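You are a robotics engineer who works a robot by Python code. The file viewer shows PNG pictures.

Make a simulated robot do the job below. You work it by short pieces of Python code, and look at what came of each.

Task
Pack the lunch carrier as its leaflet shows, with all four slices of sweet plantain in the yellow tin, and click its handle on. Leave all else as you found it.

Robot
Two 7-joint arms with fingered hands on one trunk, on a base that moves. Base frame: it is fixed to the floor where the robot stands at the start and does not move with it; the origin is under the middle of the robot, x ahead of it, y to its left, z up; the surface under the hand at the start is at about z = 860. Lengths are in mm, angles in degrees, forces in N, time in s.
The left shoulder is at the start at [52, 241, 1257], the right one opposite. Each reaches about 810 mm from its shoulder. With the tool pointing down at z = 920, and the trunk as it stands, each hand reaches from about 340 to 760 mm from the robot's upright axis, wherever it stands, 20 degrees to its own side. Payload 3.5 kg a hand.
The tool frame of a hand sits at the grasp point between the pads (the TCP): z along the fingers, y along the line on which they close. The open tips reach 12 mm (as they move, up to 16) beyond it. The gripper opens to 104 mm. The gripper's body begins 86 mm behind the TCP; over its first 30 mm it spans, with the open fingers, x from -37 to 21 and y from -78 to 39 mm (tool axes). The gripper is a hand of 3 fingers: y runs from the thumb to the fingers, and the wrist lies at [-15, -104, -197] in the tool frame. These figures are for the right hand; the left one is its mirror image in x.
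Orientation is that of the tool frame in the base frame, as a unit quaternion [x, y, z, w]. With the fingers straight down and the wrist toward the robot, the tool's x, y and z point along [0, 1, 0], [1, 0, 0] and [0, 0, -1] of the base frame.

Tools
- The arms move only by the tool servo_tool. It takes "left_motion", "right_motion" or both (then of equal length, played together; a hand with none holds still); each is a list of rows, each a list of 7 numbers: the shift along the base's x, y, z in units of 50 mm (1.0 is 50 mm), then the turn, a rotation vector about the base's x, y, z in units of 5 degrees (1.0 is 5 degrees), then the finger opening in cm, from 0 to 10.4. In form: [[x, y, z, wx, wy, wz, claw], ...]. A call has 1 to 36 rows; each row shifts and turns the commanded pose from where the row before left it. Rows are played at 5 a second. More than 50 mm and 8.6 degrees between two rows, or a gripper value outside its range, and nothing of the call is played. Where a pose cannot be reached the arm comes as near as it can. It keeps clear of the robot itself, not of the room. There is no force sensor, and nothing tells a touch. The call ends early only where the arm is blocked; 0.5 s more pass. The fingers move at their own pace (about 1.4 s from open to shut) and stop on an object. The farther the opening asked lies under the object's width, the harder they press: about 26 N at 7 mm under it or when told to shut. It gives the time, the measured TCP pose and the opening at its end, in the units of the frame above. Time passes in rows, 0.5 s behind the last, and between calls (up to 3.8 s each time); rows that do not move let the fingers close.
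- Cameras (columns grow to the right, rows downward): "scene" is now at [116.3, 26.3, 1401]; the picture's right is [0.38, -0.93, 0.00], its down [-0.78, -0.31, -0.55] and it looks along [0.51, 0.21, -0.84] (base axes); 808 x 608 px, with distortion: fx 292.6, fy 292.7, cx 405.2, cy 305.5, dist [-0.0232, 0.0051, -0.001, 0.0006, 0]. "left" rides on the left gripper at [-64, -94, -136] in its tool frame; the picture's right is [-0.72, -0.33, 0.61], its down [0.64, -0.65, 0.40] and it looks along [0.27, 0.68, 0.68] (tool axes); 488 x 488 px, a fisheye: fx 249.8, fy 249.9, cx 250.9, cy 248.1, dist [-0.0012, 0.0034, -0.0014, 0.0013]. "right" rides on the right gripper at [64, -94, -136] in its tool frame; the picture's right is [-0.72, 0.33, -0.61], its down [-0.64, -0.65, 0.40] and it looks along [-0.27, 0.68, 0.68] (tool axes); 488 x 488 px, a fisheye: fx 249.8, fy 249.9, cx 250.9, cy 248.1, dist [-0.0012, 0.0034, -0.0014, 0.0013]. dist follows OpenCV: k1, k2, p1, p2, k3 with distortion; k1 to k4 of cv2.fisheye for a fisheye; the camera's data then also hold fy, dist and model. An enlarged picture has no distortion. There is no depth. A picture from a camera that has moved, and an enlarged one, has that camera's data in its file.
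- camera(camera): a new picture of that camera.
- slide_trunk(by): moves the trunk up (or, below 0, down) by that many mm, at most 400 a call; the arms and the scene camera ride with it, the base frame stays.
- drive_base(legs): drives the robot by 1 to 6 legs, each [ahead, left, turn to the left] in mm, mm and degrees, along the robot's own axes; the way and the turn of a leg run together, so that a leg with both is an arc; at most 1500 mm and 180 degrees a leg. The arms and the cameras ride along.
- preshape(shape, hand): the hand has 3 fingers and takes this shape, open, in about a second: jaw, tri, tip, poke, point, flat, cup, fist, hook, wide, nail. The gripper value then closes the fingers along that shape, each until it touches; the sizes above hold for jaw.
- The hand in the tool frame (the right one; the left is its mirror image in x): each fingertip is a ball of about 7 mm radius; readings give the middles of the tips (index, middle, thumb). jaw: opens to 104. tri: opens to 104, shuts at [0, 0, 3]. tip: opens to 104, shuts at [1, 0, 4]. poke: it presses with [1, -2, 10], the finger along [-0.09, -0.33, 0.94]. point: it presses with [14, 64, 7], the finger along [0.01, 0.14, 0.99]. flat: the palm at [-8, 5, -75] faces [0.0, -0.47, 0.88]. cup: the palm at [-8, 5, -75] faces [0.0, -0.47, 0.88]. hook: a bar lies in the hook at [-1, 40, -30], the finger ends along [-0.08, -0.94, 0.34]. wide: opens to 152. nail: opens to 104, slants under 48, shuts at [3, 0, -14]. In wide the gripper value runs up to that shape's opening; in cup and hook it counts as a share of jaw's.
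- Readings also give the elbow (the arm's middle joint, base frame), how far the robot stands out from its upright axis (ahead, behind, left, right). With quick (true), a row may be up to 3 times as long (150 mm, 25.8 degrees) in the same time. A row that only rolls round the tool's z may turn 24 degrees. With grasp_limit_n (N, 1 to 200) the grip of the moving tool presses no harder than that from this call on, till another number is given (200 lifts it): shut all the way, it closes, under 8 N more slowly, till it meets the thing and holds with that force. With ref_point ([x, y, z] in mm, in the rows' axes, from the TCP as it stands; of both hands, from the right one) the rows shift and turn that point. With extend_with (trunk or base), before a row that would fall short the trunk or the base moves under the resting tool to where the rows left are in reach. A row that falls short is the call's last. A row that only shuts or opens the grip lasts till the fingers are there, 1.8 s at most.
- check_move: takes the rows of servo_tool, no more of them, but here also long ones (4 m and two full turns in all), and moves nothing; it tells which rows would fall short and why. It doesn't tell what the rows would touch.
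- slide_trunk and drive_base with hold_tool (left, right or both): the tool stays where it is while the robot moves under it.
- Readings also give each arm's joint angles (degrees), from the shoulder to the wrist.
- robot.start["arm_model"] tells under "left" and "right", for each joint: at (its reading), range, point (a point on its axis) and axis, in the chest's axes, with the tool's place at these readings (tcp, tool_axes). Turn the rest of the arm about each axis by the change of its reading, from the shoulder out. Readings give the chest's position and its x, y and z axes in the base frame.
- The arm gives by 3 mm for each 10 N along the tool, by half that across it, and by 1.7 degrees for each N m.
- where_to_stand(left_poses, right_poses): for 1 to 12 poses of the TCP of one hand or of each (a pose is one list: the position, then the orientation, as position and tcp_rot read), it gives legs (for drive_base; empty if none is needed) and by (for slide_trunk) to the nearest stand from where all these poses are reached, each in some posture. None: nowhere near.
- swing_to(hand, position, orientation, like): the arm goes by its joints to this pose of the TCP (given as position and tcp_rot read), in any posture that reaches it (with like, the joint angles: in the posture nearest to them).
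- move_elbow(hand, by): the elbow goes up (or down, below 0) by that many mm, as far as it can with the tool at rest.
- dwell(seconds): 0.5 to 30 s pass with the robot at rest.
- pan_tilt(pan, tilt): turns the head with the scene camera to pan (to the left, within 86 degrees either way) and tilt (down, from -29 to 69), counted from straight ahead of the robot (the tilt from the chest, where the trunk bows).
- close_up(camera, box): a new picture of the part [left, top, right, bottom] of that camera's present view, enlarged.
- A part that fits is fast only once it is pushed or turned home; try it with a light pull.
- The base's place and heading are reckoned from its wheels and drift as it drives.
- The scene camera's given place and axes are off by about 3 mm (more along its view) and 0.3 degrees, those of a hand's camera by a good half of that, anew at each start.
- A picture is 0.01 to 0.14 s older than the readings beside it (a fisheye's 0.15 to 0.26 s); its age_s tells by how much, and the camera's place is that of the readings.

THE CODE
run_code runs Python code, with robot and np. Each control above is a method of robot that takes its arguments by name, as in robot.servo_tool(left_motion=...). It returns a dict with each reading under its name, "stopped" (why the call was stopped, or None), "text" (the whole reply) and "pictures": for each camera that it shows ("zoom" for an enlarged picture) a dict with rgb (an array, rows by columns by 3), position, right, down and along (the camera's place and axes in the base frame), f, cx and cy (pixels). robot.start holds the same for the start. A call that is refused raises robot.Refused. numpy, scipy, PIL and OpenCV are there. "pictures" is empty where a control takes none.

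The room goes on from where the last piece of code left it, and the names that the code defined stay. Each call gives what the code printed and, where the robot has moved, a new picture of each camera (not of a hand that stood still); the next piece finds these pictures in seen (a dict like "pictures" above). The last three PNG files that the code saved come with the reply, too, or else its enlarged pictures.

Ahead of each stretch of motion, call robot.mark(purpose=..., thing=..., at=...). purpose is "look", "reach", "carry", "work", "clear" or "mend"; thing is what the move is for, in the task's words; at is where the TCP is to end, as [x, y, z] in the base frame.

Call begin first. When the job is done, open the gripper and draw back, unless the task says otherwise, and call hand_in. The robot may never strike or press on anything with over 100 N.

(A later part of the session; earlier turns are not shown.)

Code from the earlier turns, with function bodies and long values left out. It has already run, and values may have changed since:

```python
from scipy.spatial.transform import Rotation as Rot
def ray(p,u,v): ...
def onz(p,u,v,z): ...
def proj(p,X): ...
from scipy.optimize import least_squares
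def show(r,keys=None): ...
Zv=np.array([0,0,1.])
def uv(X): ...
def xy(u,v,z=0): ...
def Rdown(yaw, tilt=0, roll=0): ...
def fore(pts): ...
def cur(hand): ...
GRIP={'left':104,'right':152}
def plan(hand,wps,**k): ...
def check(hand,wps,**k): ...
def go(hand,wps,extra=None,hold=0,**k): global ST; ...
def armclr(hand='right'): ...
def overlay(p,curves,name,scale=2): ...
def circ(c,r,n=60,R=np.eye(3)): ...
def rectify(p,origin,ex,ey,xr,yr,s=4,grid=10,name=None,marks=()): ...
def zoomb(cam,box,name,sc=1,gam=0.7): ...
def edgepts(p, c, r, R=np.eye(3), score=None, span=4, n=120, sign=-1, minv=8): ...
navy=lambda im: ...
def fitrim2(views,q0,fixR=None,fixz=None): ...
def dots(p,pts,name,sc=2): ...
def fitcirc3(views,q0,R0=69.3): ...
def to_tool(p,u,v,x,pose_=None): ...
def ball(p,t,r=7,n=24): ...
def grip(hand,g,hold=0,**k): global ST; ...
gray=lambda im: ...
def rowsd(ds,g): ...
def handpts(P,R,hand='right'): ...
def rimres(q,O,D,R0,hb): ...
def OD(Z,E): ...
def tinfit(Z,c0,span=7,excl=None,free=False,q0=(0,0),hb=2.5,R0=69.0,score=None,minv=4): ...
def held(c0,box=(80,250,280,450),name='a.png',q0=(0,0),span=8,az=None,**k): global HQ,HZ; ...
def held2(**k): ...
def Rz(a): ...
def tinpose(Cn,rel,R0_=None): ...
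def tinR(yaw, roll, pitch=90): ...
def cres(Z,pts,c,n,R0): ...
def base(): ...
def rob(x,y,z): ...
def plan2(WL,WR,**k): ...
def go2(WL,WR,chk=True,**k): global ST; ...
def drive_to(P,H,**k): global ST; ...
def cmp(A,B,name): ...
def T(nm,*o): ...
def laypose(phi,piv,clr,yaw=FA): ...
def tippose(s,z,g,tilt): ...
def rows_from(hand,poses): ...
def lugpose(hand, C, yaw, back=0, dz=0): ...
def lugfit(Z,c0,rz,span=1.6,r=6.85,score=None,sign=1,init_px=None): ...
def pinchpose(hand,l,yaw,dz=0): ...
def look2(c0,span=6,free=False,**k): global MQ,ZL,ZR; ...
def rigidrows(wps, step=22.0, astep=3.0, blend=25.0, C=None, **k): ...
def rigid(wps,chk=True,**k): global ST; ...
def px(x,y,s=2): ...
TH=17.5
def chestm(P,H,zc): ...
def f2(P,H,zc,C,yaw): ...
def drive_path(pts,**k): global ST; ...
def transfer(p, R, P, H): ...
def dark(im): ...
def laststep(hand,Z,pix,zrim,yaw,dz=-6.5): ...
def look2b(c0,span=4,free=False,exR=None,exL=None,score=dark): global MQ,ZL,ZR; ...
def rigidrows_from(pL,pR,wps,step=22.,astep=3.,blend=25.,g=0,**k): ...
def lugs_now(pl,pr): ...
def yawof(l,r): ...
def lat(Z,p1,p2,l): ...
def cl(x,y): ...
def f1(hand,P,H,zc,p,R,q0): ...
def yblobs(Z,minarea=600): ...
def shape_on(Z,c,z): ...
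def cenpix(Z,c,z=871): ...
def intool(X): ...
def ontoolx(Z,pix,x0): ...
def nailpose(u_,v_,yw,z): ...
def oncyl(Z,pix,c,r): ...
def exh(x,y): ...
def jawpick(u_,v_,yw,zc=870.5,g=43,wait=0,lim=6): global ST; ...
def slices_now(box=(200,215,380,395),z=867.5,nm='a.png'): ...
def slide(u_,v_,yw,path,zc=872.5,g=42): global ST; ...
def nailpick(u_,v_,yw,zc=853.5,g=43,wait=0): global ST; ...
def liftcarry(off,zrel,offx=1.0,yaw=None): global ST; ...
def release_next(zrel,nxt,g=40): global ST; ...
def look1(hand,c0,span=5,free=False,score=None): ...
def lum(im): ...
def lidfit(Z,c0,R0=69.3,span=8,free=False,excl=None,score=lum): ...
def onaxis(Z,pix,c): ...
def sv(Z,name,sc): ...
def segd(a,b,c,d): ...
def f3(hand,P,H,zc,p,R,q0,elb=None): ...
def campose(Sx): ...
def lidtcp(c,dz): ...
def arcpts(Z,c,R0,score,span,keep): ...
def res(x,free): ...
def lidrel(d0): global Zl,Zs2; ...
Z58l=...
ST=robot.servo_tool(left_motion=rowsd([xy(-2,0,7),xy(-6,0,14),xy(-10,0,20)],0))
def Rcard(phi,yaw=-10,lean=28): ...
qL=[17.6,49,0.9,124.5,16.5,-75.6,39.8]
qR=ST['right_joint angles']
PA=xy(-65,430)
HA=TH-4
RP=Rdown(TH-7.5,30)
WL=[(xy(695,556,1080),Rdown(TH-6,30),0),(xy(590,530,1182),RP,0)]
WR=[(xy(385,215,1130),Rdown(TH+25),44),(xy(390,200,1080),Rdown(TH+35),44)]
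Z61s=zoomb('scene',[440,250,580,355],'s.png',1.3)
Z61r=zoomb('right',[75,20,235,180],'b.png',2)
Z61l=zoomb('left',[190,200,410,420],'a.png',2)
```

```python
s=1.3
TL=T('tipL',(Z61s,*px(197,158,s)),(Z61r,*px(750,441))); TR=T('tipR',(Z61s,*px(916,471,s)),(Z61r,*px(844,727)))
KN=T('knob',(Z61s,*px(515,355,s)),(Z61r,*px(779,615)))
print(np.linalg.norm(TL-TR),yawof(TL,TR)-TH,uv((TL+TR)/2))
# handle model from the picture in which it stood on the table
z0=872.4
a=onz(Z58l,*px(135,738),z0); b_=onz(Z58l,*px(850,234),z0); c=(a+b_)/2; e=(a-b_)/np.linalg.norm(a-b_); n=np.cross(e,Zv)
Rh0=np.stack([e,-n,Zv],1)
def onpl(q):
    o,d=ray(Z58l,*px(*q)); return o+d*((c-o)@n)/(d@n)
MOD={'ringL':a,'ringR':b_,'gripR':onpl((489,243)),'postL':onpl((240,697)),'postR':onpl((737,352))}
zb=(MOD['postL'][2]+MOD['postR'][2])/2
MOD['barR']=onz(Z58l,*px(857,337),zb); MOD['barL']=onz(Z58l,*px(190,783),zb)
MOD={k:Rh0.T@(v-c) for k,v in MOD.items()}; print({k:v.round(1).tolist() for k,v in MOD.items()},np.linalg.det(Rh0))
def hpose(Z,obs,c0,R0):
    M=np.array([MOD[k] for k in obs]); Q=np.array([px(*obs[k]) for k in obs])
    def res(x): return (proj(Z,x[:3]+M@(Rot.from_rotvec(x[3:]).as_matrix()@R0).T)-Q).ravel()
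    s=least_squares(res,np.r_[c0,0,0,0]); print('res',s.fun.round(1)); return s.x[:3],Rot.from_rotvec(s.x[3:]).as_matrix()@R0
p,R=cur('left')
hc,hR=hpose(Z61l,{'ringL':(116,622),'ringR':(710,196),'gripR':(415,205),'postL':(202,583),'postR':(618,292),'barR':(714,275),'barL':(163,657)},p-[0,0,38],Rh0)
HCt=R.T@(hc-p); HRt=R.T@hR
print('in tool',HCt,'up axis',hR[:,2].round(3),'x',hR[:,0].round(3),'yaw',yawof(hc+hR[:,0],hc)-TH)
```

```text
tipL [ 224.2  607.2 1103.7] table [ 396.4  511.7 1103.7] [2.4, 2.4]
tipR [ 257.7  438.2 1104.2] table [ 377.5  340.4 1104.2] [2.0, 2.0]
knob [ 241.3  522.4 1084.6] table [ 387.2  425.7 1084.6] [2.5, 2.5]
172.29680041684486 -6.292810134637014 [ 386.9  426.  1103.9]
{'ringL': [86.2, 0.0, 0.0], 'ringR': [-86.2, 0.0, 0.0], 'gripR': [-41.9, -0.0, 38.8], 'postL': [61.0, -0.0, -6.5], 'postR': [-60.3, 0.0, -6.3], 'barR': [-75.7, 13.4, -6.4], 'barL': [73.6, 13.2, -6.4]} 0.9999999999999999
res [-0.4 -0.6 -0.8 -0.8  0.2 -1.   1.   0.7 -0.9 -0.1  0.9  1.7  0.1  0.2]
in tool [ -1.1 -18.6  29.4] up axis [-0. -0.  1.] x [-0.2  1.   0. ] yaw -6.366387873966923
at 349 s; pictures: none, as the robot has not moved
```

```python
print([round(float(x),3) for x in hR[:,2]],[round(float(x),3) for x in hR[:,0]])
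CT=(TL+TR)/2; CT[2]=1102
e=(TL-TR); e[2]=0; e/=np.linalg.norm(e); RhT=np.stack([e,-np.cross(e,Zv),Zv],1)
RP=RhT@HRt.T; print(np.degrees(Rot.from_matrix(RP@R.T).as_rotvec()))
def htcp(dz): return CT+[0,0,dz]-RP@HCt
W=[(htcp(45),RP,0),(htcp(24),RP,0)]
c=check('left',W,blend=20)
if 'every row' in c['text']:
    go('left',W,blend=20)
```

```text
[-0.014, -0.021, 1.0] [-0.193, 0.981, 0.018]
[-1.2  0.8  0.1]
8 rows: every row is in reach
left fingertips at the last pose, as now bent (base frame): [[257.0, 521.0, 1165.0], [254.0, 538.0, 1165.0], [232.0, 522.0, 1152.0]]
stopped None | pos [ 241.2  524.3 1162.6] err [-1.5 -0.4  1.9] rot err [ 0.1 -0.3  0. ] grip 15.7 
 joints [34.9, 10.6, -53.9, 129.0, -19.1, -97.4, 48.1] elbow [-44.5, 705.8, 1111.1] tips [[-6.1, 14.3, 4.0], [10.8, 13.8, 3.2], [-0.1, -13.9, 3.3]] chest [-176.0, 391.8, 1355.2]
at 351 s; pictures: scene, left
```

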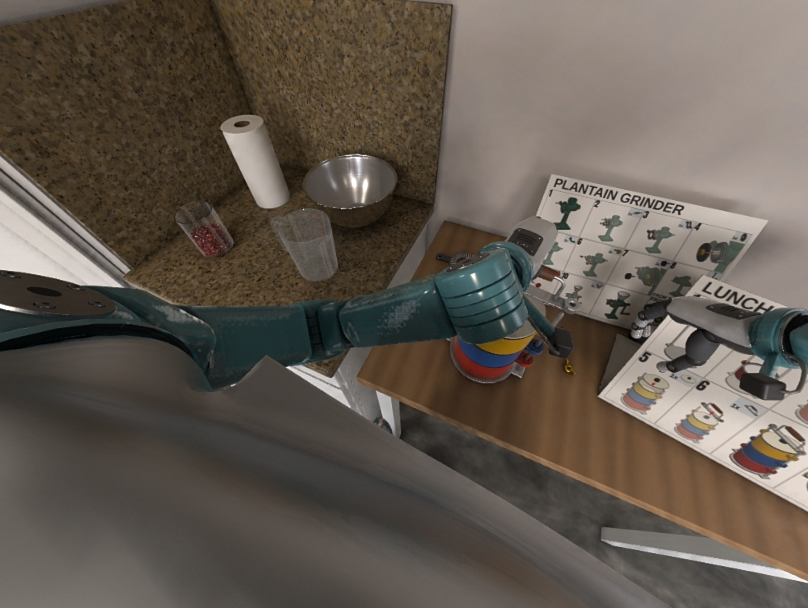

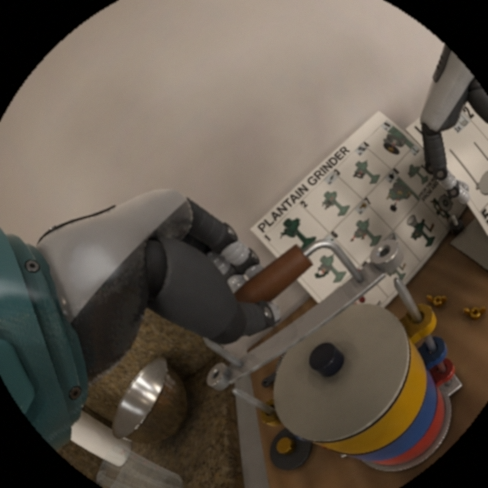

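```python
Z62s=zoomb('scene',[530,270,610,330],'s.png',1.3)
Z62r=zoomb('right',[125,5,245,135],'b.png',2)
Z62l=zoomb('left',[200,205,420,425],'a.png',2)
```

```text
at 351 s; pictures: s.png, b.png, a.png
```

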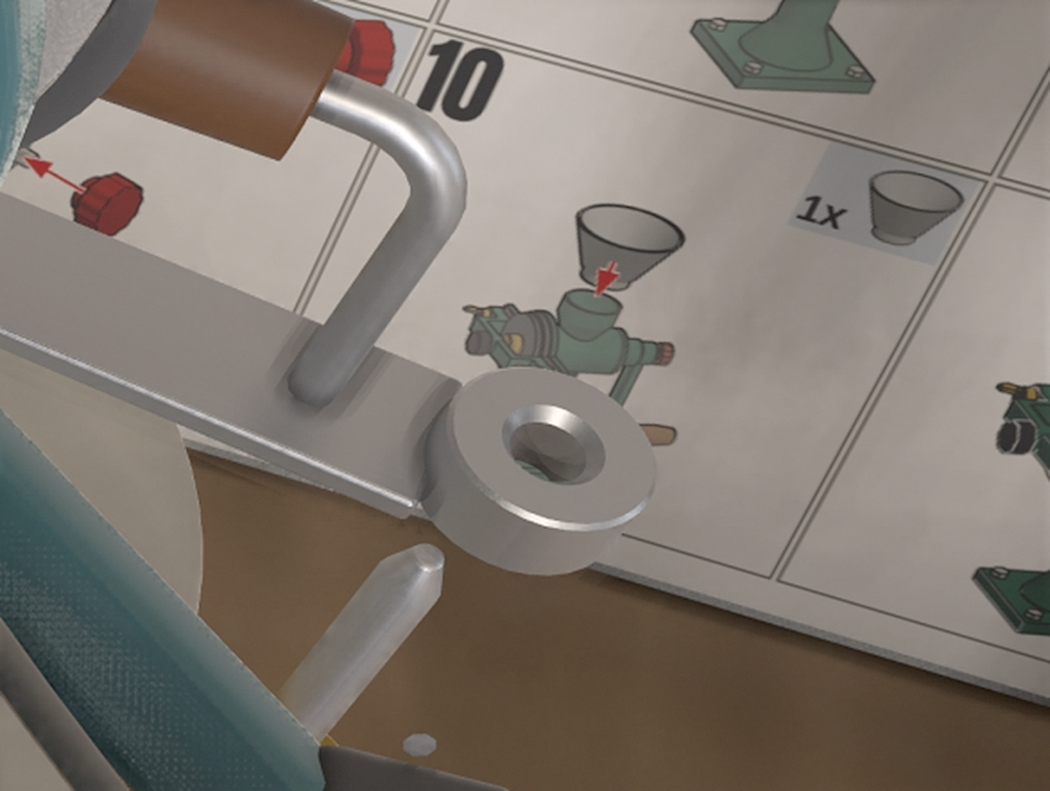

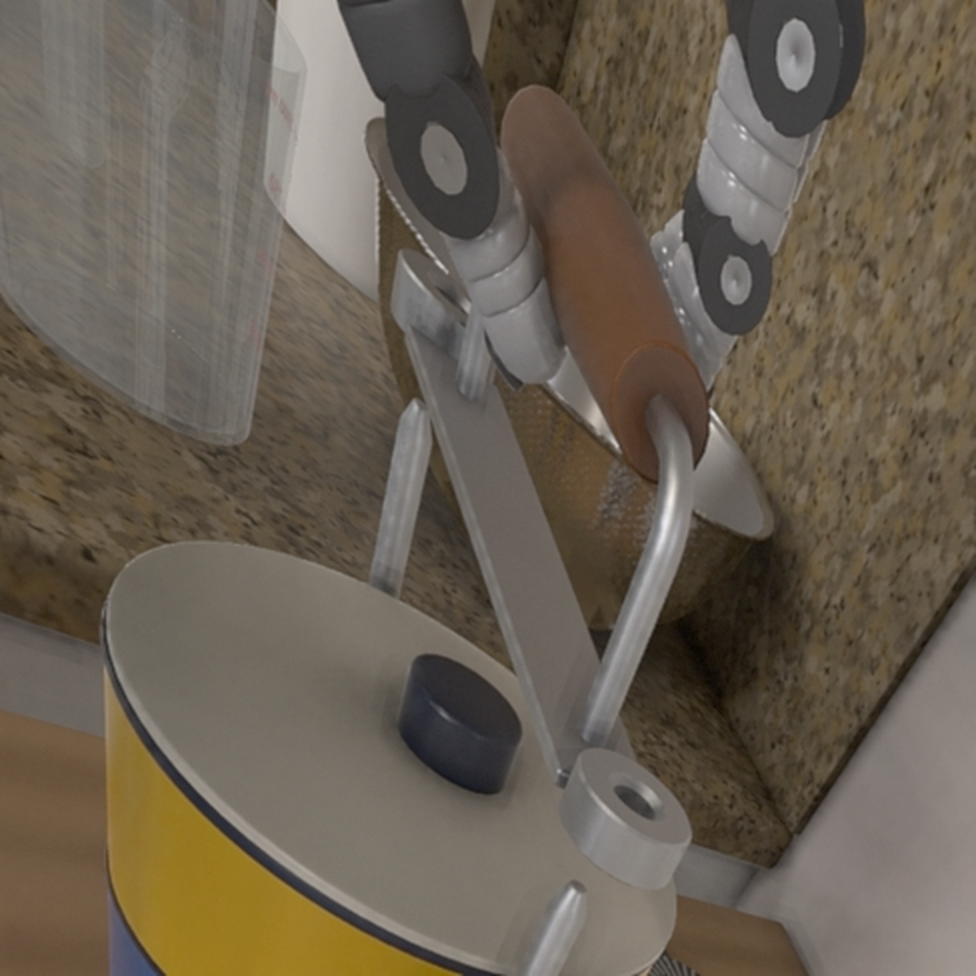

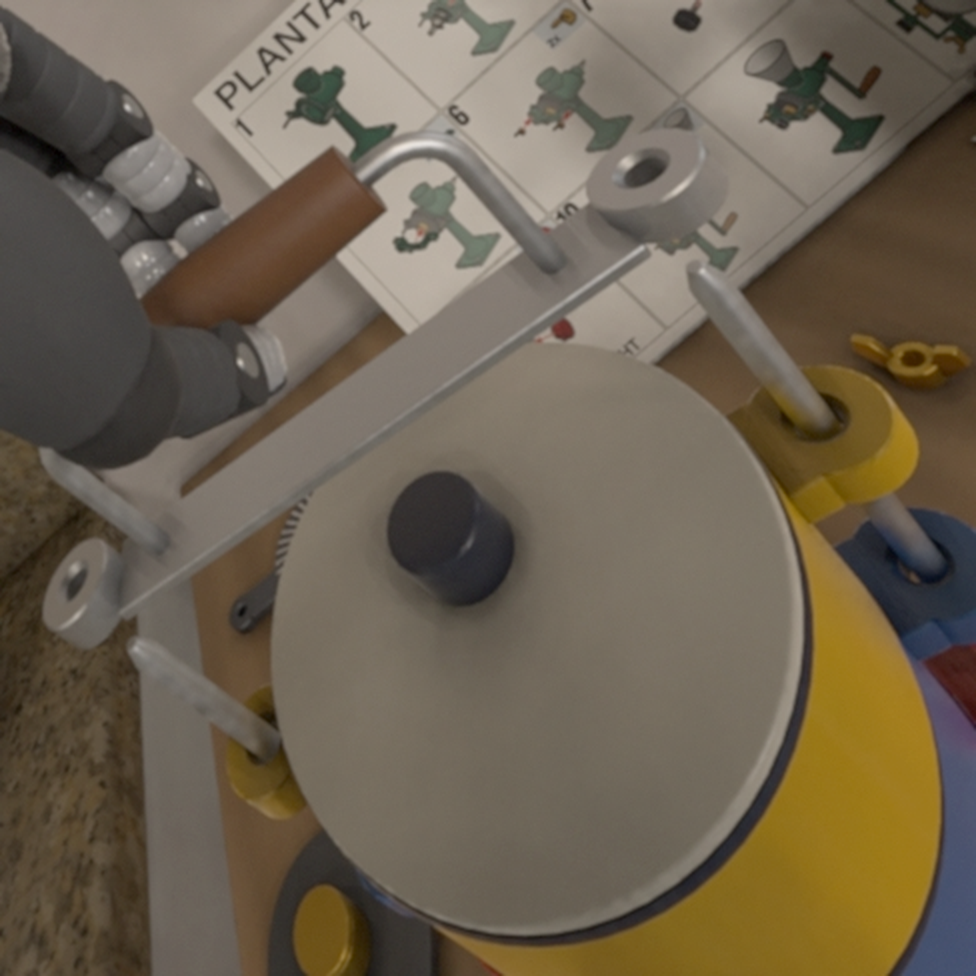

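```python
def relfit(views,dz0):
    # views: (Z,scale,obs); the rods' frame is the reference, each camera gets a small shift of its own
    TP={'tipL':np.array([86.1,0,0]),'tipR':np.array([-86.1,0,0])}
    def res(x):
        Rr=Rot.from_rotvec(x[3:6]/57.3).as_matrix(); out=[]
        for i,(Z,sc,ob) in enumerate(views):
            Rc=Rz(x[6+4*i+3])@RhT; off=x[6+4*i:9+4*i]
            for k,q in ob.items():
                X=TP[k] if k in TP else x[:3]+Rr@MOD[k]
                X=CT+off+Rc@X; o,d=ray(Z,*px(*q,sc)); w=1 if k[:3] in ('tip','rin') else .5
                out+=list(np.cross(X-o,d)*w)
            out+=list(off*.03)+[x[6+4*i+3]*.3]
        return np.array(out)
    s=least_squares(res,np.r_[0,0,dz0,0,0,0,np.zeros(4*len(views))]); x=s.x
    Rr=Rot.from_rotvec(x[3:6]/57.3).as_matrix()
    print('centre (left, ahead(-), up)',x[:3].round(2),'rot',x[3:6].round(2),'rms',np.sqrt(np.mean(s.fun**2)).round(2),'cams',x[6:].round(1))
    for k,t in (('ringL','tipL'),('ringR','tipR')): print(k,'top',(x[:3]+Rr@MOD[k]-TP[t]).round(2).tolist(),'bottom',(x[:3]+Rr@(MOD[k]-[0,0,11])-TP[t]).round(2).tolist())
    return x
x=relfit([(Z62l,2,{'ringL':(76,580),'ringR':(642,169),'gripR':(360,178),'postL':(158,541),'postR':(553,261),'barR':(646,248),'barL':(121,611),'tipL':(134,646),'tipR':(697,267)}),
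 (Z62r,2,{'ringR':(635,797),'gripR':(659,409),'postL':(473,392),'postR':(597,737),'barR':(561,777),'tipL':(417,402),'tipR':(576,885)}),
 (Z62s,1.3,{'ringR':(553,444),'postR':(313,385),'barR':(413,503),'gripR':(320,92),'tipR':(428,557)})],24)
print(RhT)
```

```text
centre (left, ahead(-), up) [-3.4 -2.8 25.7] rot [-2.5  0.1 -0.4] rms 0.27 cams [-2.6  1.1 -1.1  0.3 -1.2  2.8 -0.7  0.2  6.3  0.  -1.9 -0.1]
ringL top [-3.3, -3.35, 25.55] bottom [-3.32, -3.82, 14.56]
ringR top [-3.59, -2.23, 25.84] bottom [-3.61, -2.7, 14.85]
[[-0.2 -1.   0. ]
 [ 1.  -0.2  0. ]
 [ 0.   0.   1. ]]
at 351 s; pictures: none, as the robot has not moved
```

```python
p,R=cur('left')
ref=R@HCt
dl=RhT@np.array([3.4,3.0,0]); rv=RhT@np.array([2.2,-0.1,0.4])
rows=[[*((dl*.6+[0,0,-4])/50),*(rv*.6/5),0],[*((dl*.4+[0,0,-4])/50),*(rv*.4/5),0]]+rowsd([(0,0,-3.5),(0,0,-3),(0,0,-2.5)],0)
ST=robot.servo_tool(left_motion=[[float(v) for v in r] for r in rows],ref_point=[float(v) for v in ref]); show(ST,['left_pos','left_grip','left_finger','left_tcp'])
Z63s=zoomb('scene',[530,270,610,330],'s.png',1.3)
Z63r=zoomb('right',[125,15,245,145],'b.png',2)
Z63l=zoomb('left',[200,205,420,425],'a.png',2)
```

```text
stopped None
left_position [239.5, 526.6, 1145.8]
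left_tcp_rot [0.619, 0.75, 0.174, 0.154]
left_grip_width 15.8
left_fingertips [[-6.6, 12.6, 3.6], [10.4, 13.3, 2.9], [-0.1, -13.8, 2.2]]
at 352 s; pictures: scene, left, s.png, b.png, a.png
```

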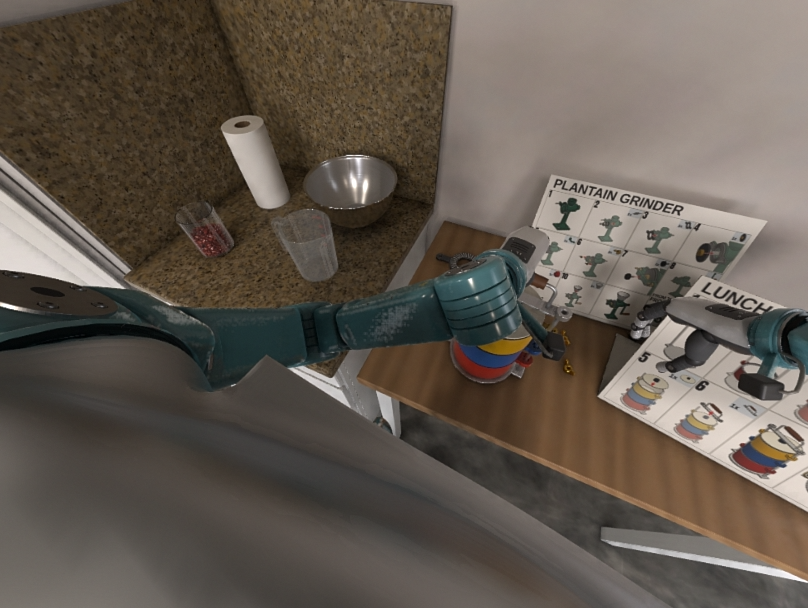

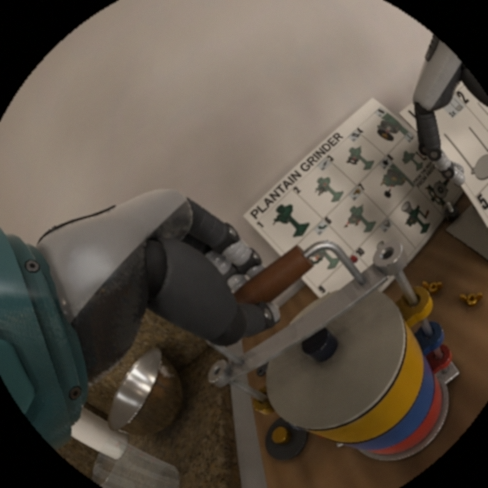

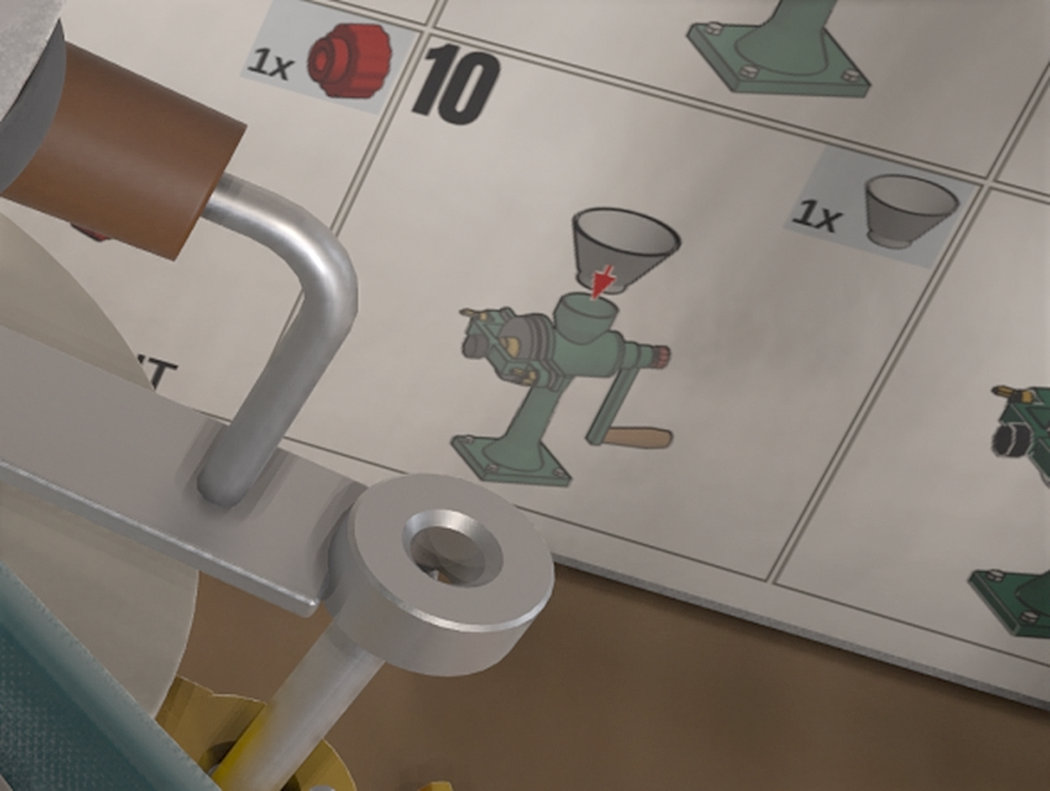

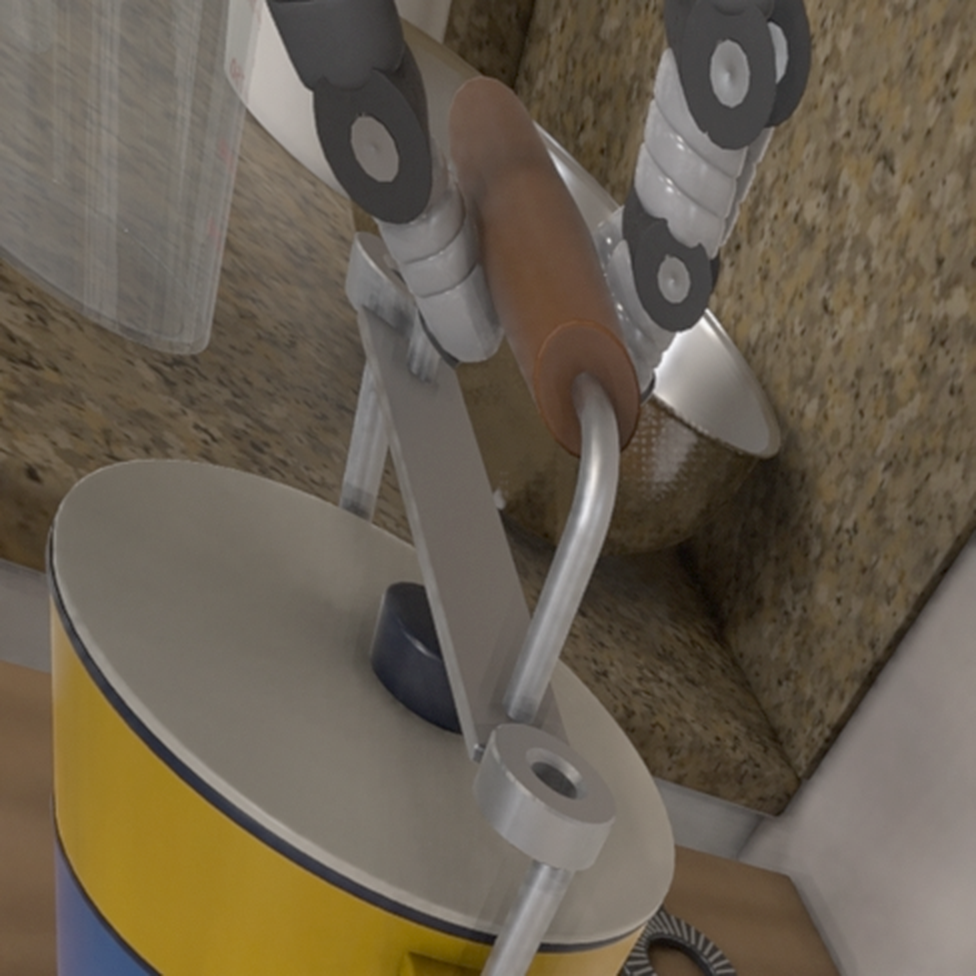

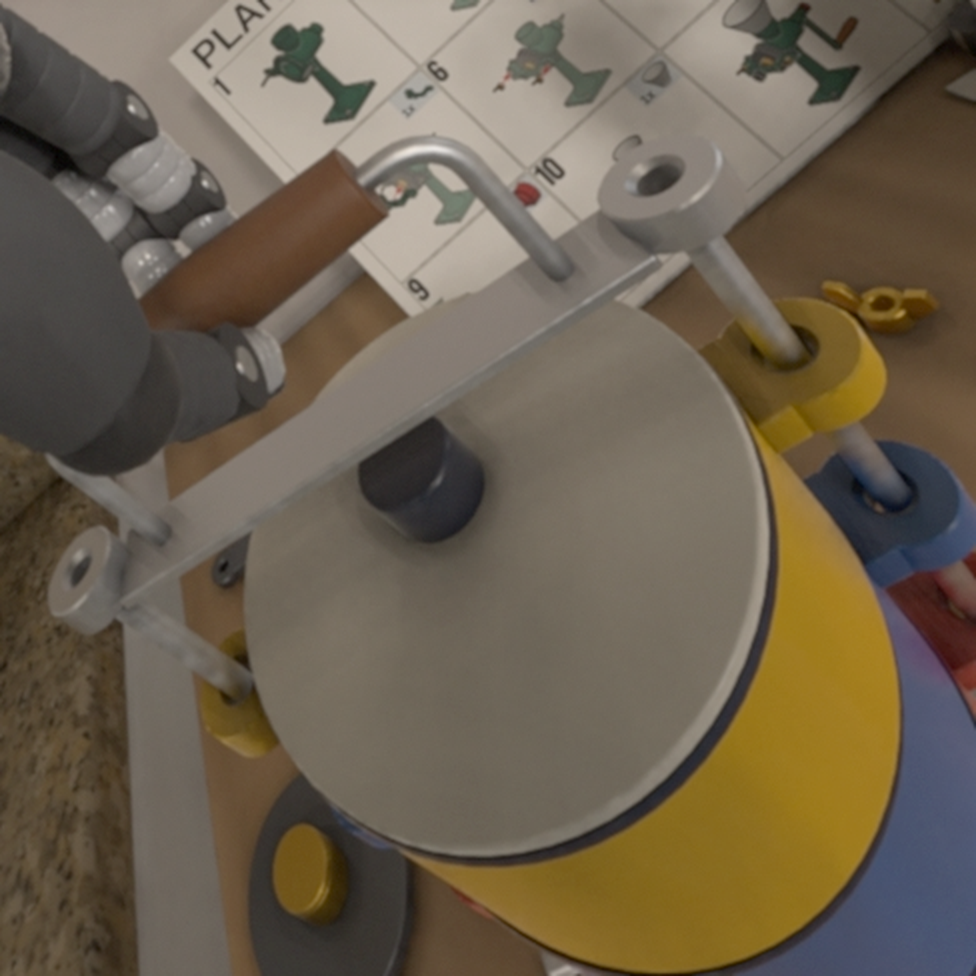

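```python
xprev=x.copy()
def relfit2(views,x0,cams):
    def res(y):
        Rr=Rot.from_rotvec(y[3:6]/57.3).as_matrix(); out=[]
        for (Z,sc,ob),cm in zip(views,cams):
            if cm is None: off=y[6:9]; Rc=RhT
            else: off=cm[:3]; Rc=Rz(cm[3])@RhT
            for k,q in ob.items():
                o,d=ray(Z,*px(*q,sc))
                if k[:3]=='rod':
                    B=CT+off+Rc@np.array([86.1 if k[3]=='L' else -86.1,0,0]); n=np.cross(d,Zv); out.append((B-o)@n/np.linalg.norm(n))
                else:
                    X=CT+off+Rc@(y[:3]+Rr@MOD[k]); out+=list(np.cross(X-o,d)*(1 if k[:3]=='rin' else .5))
        return np.r_[out,y[6:9]*.02]
    s=least_squares(res,np.r_[x0,0,0,0]); y=s.x; Rr=Rot.from_rotvec(y[3:6]/57.3).as_matrix()
    print(y.round(2).tolist(),'rms',np.sqrt(np.mean(s.fun**2)).round(2))
    for k,t in (('ringL',86.1),('ringR',-86.1)): print(k,'top',(y[:3]+Rr@MOD[k]-[t,0,0]).round(2).tolist(),'bottom',(y[:3]+Rr@(MOD[k]-[0,0,11])-[t,0,0]).round(2).tolist())
    return y
y=relfit2([(Z63l,2,{'ringL':(80,568),'ringR':(655,177),'gripR':(362,181),'postL':(160,532),'postR':(561,268),'barR':(657,259),'barL':(121,601),'rodL':(150,626),'rodL2':(232,682),'rodR':(712,258),'rodR2':(783,350)}),
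 (Z63r,2,{'ringR':(554,774),'gripR':(585,387),'postL':(423,370),'postR':(520,712),'barR':(476,751)}),
 (Z63s,1.3,{'ringR':(453,548),'postR':(221,487),'barR':(313,605),'gripR':(212,196)})],[0,0,9,0,0,0],[None,xprev[10:14],xprev[14:18]])
Z63l2=zoomb('left',[200,350,270,420],'a.png',2); Z63r2=zoomb('right',[135,30,185,85],'b.png',2)
```

```text
[-0.06, 1.5, 9.9, -0.81, 1.02, -2.96, -4.18, 1.93, -1.68] rms 0.29
ringL top [-0.04, -2.97, 8.39] bottom [-0.24, -3.12, -2.61]
ringR top [-0.08, 5.97, 11.41] bottom [-0.28, 5.82, 0.41]
at 352 s; pictures: a.png, b.png
```

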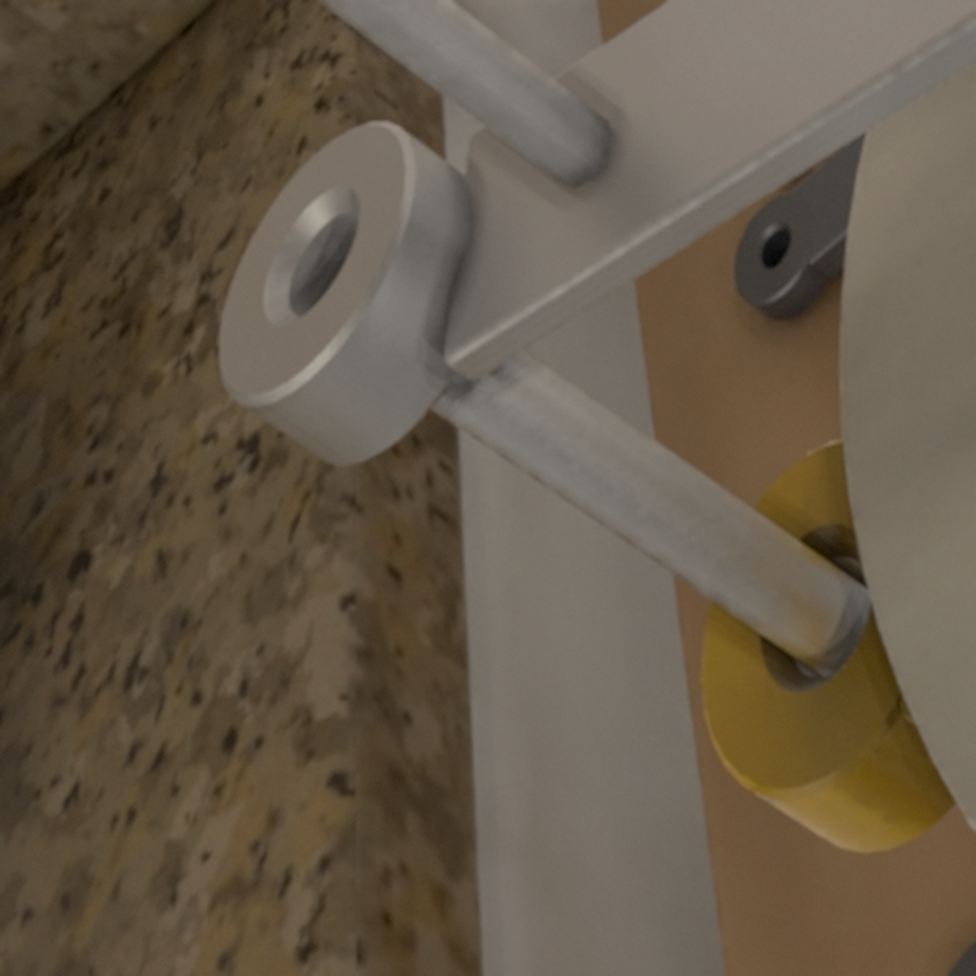

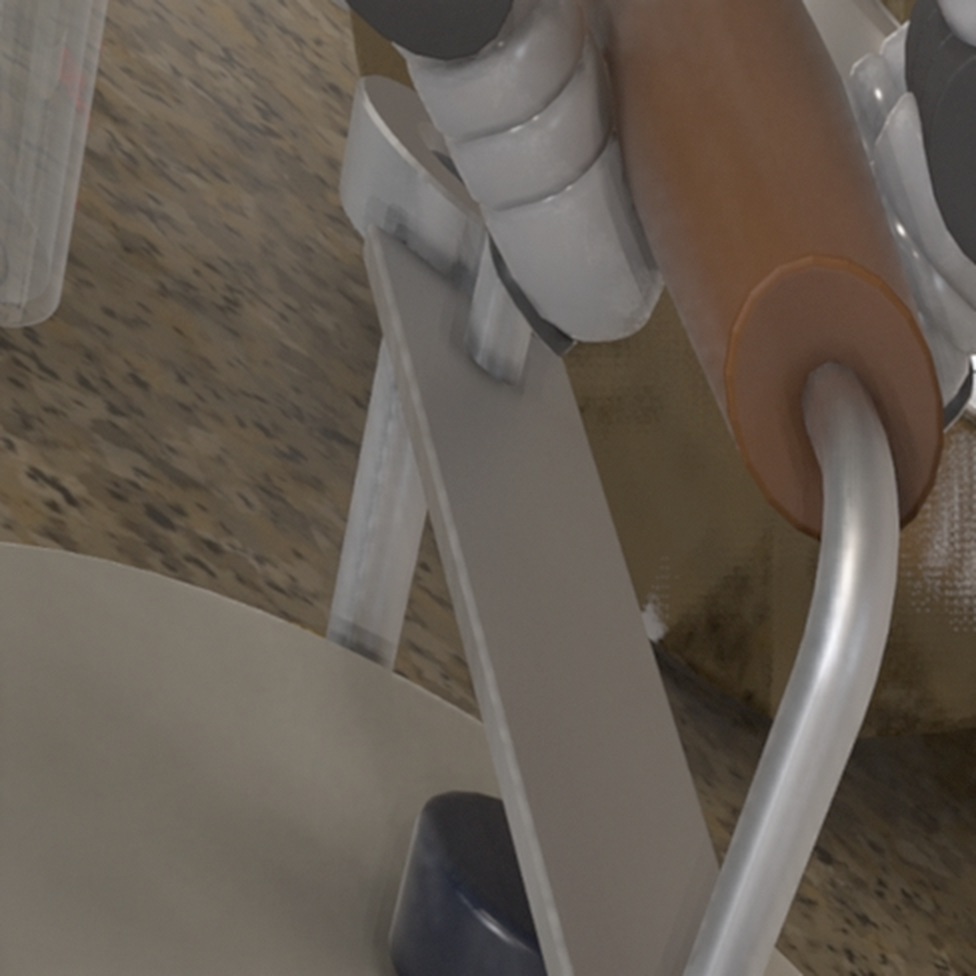

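```python
def relfit3(views,x0):
    def res(y):
        Rr=Rot.from_rotvec(y[3:6]/57.3).as_matrix(); out=[]
        for i,(Z,sc,ob) in enumerate(views):
            off=y[6+4*i:9+4*i]; Rc=Rz(y[9+4*i])@RhT
            for k,q in ob.items():
                o,d=ray(Z,*px(*q,sc))
                if k[:3]=='rod':
                    B=CT+off+Rc@np.array([86.1 if k[3]=='L' else -86.1,0,0]); n=np.cross(d,Zv); out.append((B-o)@n/np.linalg.norm(n))
                elif k=='knob': out+=list(np.cross(CT+off+Rc@np.array([0,0,-19.3])-o,d)*.5)
                else:
                    X=CT+off+Rc@(y[:3]+Rr@MOD[k]); out+=list(np.cross(X-o,d)*(1 if k[:3]=='rin' else .5))
            out+=list(off*.05)+[y[9+4*i]*.3]
        return np.array(out)
    s=least_squares(res,np.r_[x0,np.zeros(4*len(views))]); y=s.x; Rr=Rot.from_rotvec(y[3:6]/57.3).as_matrix()
    print(y.round(1).tolist(),'rms',np.sqrt(np.mean(s.fun**2)).round(2))
    for k,t in (('ringL',86.1),('ringR',-86.1)): print(k,'top',(y[:3]+Rr@MOD[k]-[t,0,0]).round(2).tolist(),'bottom',(y[:3]+Rr@(MOD[k]-[0,0,11])-[t,0,0]).round(2).tolist())
    return y
y=relfit3([(Z63l,2,{'ringL':(80,568),'ringR':(655,177),'gripR':(362,181),'postL':(160,532),'postR':(561,268),'barR':(657,259),'barL':(121,601),'rodL':(150,626),'rodL2':(232,682),'rodR':(712,258),'rodR2':(783,350)}),
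 (Z63r,2,{'ringR':(554,774),'gripR':(585,387),'postL':(423,370),'postR':(520,712),'barR':(476,751),'rodL':(357,505),'rodR':(549,875),'rodR2':(510,960)}),
 (Z63s,1.3,{'ringR':(453,548),'postR':(221,487),'barR':(313,605),'gripR':(212,196),'rodR':(350,655),'rodR2':(255,768)})],[0,0,9,0,0,0])
```

```text
[0.0, 1.8, 9.8, -0.8, 1.1, -3.0, -4.2, 1.9, -1.4, -0.1, -0.7, 1.8, -0.2, 0.0, 2.3, -0.2, 1.6, 0.7] rms 0.26
ringL top [0.02, -2.75, 8.16] bottom [-0.21, -2.9, -2.84]
ringR top [-0.0, 6.39, 11.53] bottom [-0.23, 6.24, 0.53]
at 352 s; pictures: none, as the robot has not moved
```

```python
p2,R2=cur('left')
print('tool rot (handle axes)',(RhT.T@np.degrees(Rot.from_matrix(R2@R.T).as_rotvec())).round(2).tolist(),'ref shift',(RhT.T@(p2+R2@HCt-p-R@HCt)).round(2).tolist())
for Z,ob,pp,RR in ((Z62l,{'ringL':(76,580),'ringR':(642,169),'gripR':(360,178),'postL':(158,541),'postR':(553,261),'barR':(646,248),'barL':(121,611)},p,R),(Z63l,{'ringL':(80,568),'ringR':(655,177),'gripR':(362,181),'postL':(160,532),'postR':(561,268),'barR':(657,259),'barL':(121,601)},p2,R2)):
    hc,hR=hpose(Z,ob,pp-[0,0,38],RhT); print(RR.T@(hc-pp),'in-hand rot',np.degrees(Rot.from_matrix(HRt.T@RR.T@hR).as_rotvec()).round(2).tolist())
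print(ST['text'][:1500])
```

```text
tool rot (handle axes) [2.34, -0.15, 0.37] ref shift [2.66, 2.63, -16.7]
res [-0.5 -1.3 -0.9 -0.4  0.1 -0.2  0.8  0.7 -0.3  0.3  0.8  0.3  0.   0.6]
[ -2.6 -17.3  31.2] in-hand rot [-0.21, 0.23, -0.22]
res [-0.7 -1.5 -0.5 -0.7  0.2 -0.1  0.7  1.2 -0.2  0.4  0.3  0.3  0.2  0.4]
[ -0.9 -19.5  30.8] in-hand rot [0.46, 0.44, -2.94]
t: 352.3
left_position: [239.5, 526.6, 1145.8]
left_tcp_rot: [0.619, 0.75, 0.174, 0.154]
left_grip_width: 15.8
left_shape: jaw
left_fingertips: [[-6.6, 12.6, 3.6], [10.4, 13.3, 2.9], [-0.1, -13.8, 2.2]]
left_joint angles: [33.6, 11.7, -54.2, 128.1, -18.1, -96.9, 49.4]
left_elbow: [-55.4, 708.7, 1109.2]
right_position: [312.2, 303.7, 1079.0]
right_tcp_rot: [0.323, 0.946, 0.001, -0.002]
right_grip_width: 43.6
right_shape: jaw
right_fingertips: [[5.5, 29.4, 4.3], [-10.6, 28.6, 4.1], [-0.1, -31.4, 2.4]]
right_joint angles: [69.0, 57.6, -76.5, 111.6, 66.2, -52.9, 17.3]
right_elbow: [121.7, -33.3, 1289.6]
left joints allow a turn about the tool's z of: [280.0, -40.0]
trunk travel left (down, up): [-450.0, 304.0]
robot x, y, heading: [-189.3, 392.9, 13.3]
stands out: [531.0, 240.0, 354.0, 549.0]
chest position: [-174.8, 394.0, 1357.9]
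chest axes: [[0.9731, 0.2273, -0.0386], [-0.2274, 0.9738, -0.0001], [0.0375, 0.0088, 0.9993]]
head pan, tilt: [30.0, 54.9]
at 352 s; pictures: none, as the robot has not moved
```

```python
robot.mark(purpose='mend',thing='handle',at=[240.,526.,1148.])
p,R=cur('left'); HCt2=R.T@(hc-p)
ref=R@HCt2
dl=RhT@np.array([0.1,-1.7,0]); rv=RhT@np.array([0.5,-0.8,3.0])
rows=[[*((dl*.2+[0,0,3.])/50),*(rv*.2/5),0],[*((dl*.8+[0,0,0.5])/50),*(rv*.8/5),0]]
ST=robot.servo_tool(left_motion=[[float(v) for v in r] for r in rows],ref_point=[float(v) for v in ref]); show(ST,['left_pos','left_grip','left_finger','left_tcp'])
Z64s=zoomb('scene',[530,280,610,340],'s.png',1.3)
Z64r=zoomb('right',[120,20,245,150],'b.png',2)
Z64l=zoomb('left',[200,205,420,425],'a.png',2)
```

```text
stopped None
left_position [243.0, 526.9, 1147.9]
left_tcp_rot [0.601, 0.766, 0.179, 0.143]
left_grip_width 15.8
left_fingertips [[-6.6, 12.6, 3.6], [10.4, 13.3, 2.9], [-0.1, -13.8, 2.2]]
at 353 s; pictures: scene, left, s.png, b.png, a.png
```

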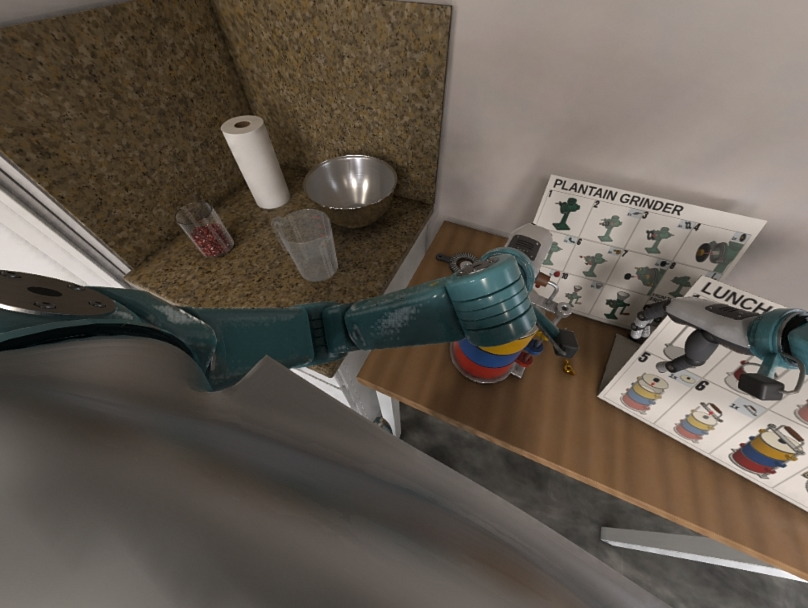

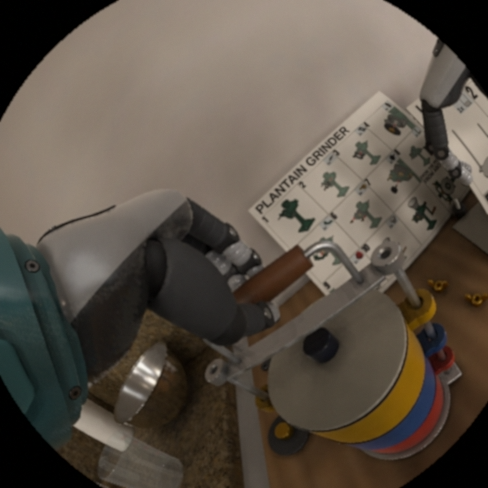

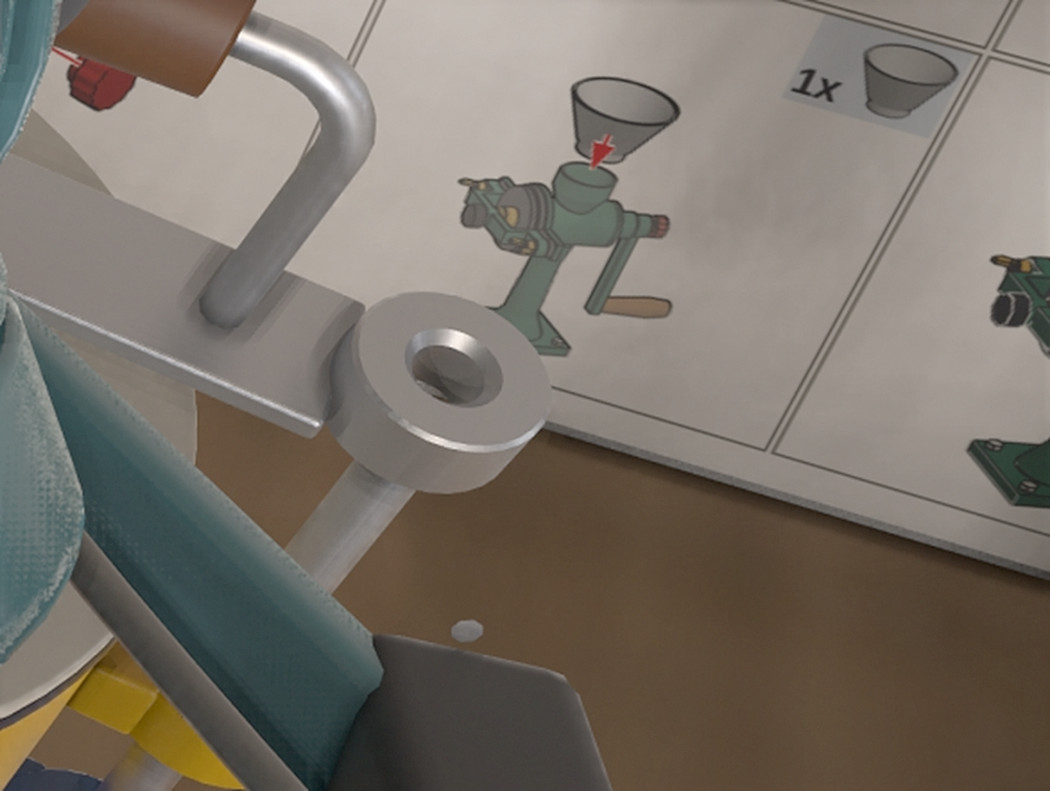

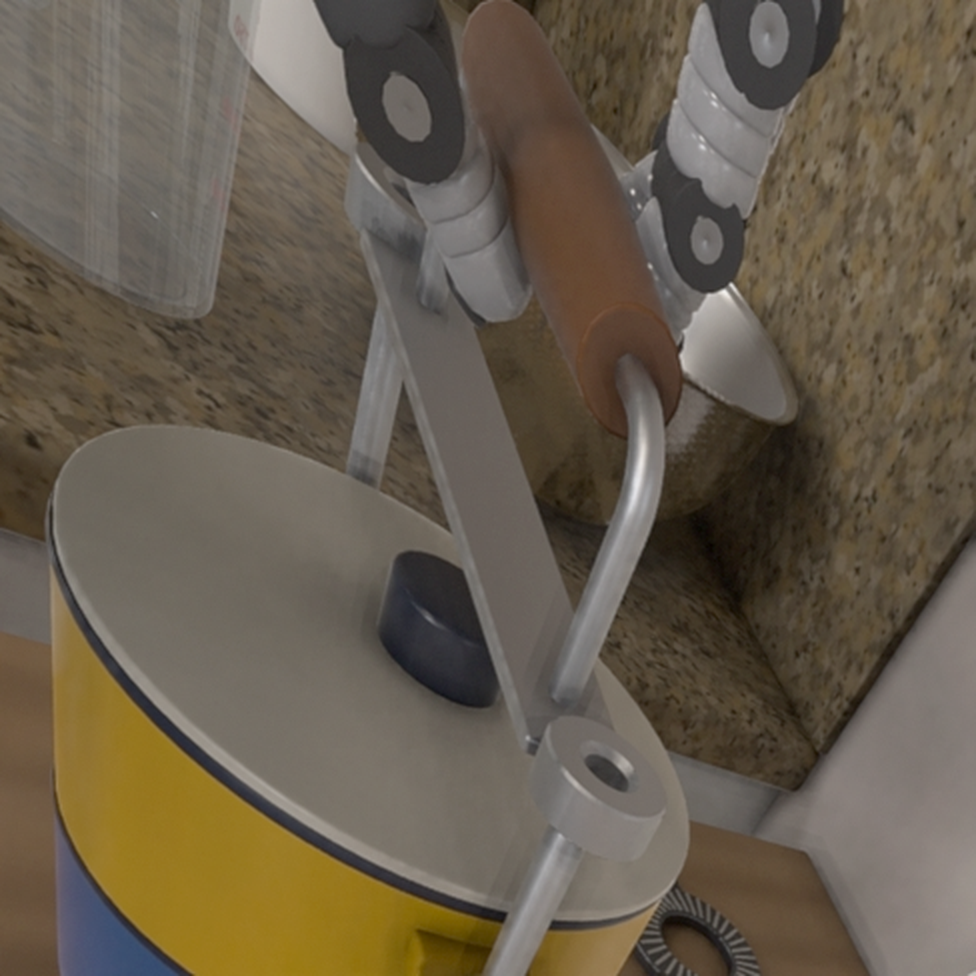

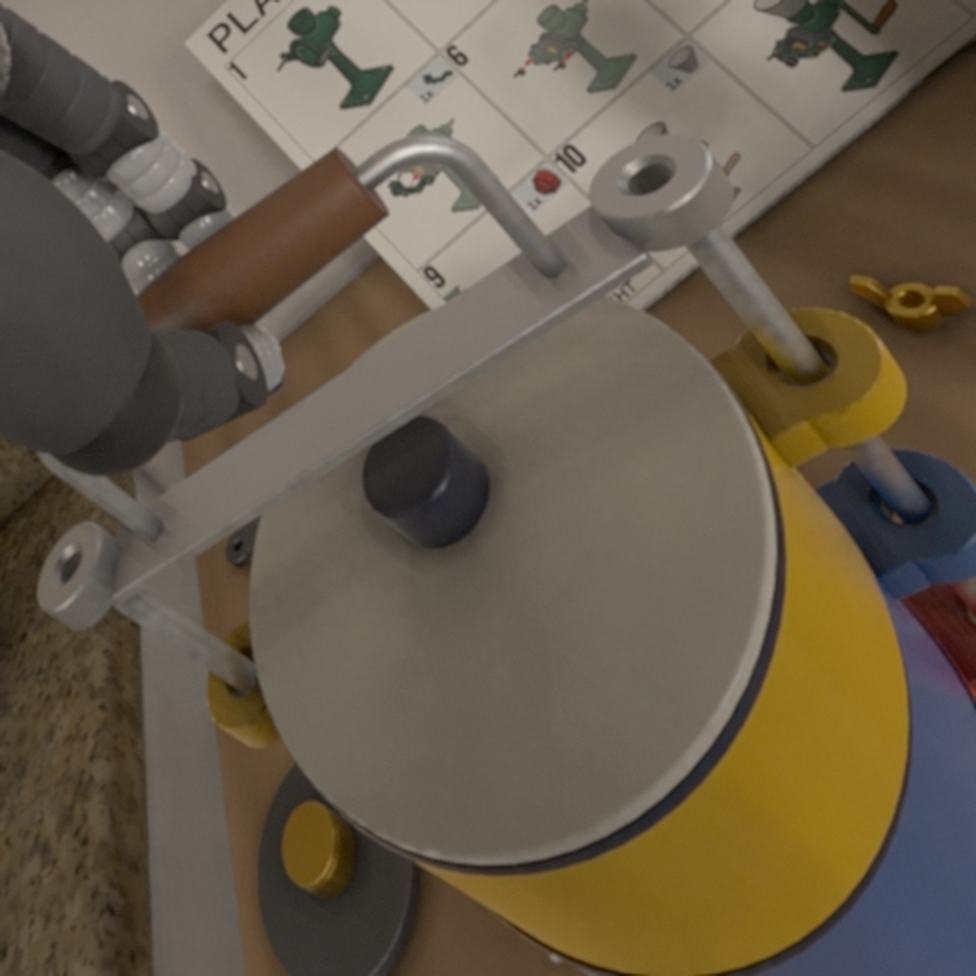

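```python
y=relfit3([(Z64l,2,{'ringL':(69,564),'ringR':(647,175),'gripR':(362,179),'postL':(150,528),'postR':(552,266),'barR':(646,257),'barL':(112,597),'rodL':(150,617),'rodL2':(237,672),'rodR':(716,256),'rodR2':(800,358)}),
 (Z64r,2,{'ringR':(608,768),'gripR':(628,368),'postL':(432,302),'postR':(567,696),'barR':(527,741),'rodL':(366,468),'rodL2':(380,390),'rodR':(563,850),'rodR2':(512,960)}),
 (Z64s,1.3,{'ringR':(454,368),'postR':(224,309),'barR':(318,426),'rodR':(378,487),'rodR2':(312,565)})],[0,0,12,0,0,0])
```

```text
[1.1, -1.3, 13.7, -2.0, -1.1, 0.6, -2.2, 0.4, -0.1, 0.2, -0.8, 0.8, -1.3, 0.0, 2.1, 0.2, 1.4, 0.0] rms 0.24
ringL top [1.23, -0.28, 15.38] bottom [1.45, -0.65, 4.39]
ringR top [0.98, -2.25, 12.05] bottom [1.19, -2.63, 1.06]
at 353 s; pictures: none, as the robot has not moved
```

```python
robot.mark(purpose='carry',thing='handle',at=[241.,526.,1133.])
p,R=cur('left'); ref=R@HCt2
dl=RhT@np.array([-1.1,1.2,0]); rv=RhT@np.array([1.0,0.9,-0.55])
rows=[[*((dl+[0,0,-0.5])/50),*(rv/5),0]]+rowsd([(0,0,-2.5),(0,0,-3),(0,0,-3),(0,0,-2.5)],0)
ST=robot.servo_tool(left_motion=[[float(v) for v in r] for r in rows],ref_point=[float(v) for v in ref]); show(ST,['left_pos','left_grip','left_finger','left_tcp'])
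Z65s=zoomb('scene',[530,280,610,340],'s.png',1.3)
Z65r=zoomb('right',[120,20,245,150],'b.png',2)
Z65l=zoomb('left',[200,205,420,425],'a.png',2)
```

```text
stopped None
left_position [240.9, 526.8, 1136.4]
left_tcp_rot [0.605, 0.766, 0.165, 0.141]
left_grip_width 9.4
left_fingertips [[-6.1, 6.2, 1.5], [9.8, 6.0, 1.1], [-0.1, -4.6, 0.0]]
at 355 s; pictures: scene, left, s.png, b.png, a.png
```

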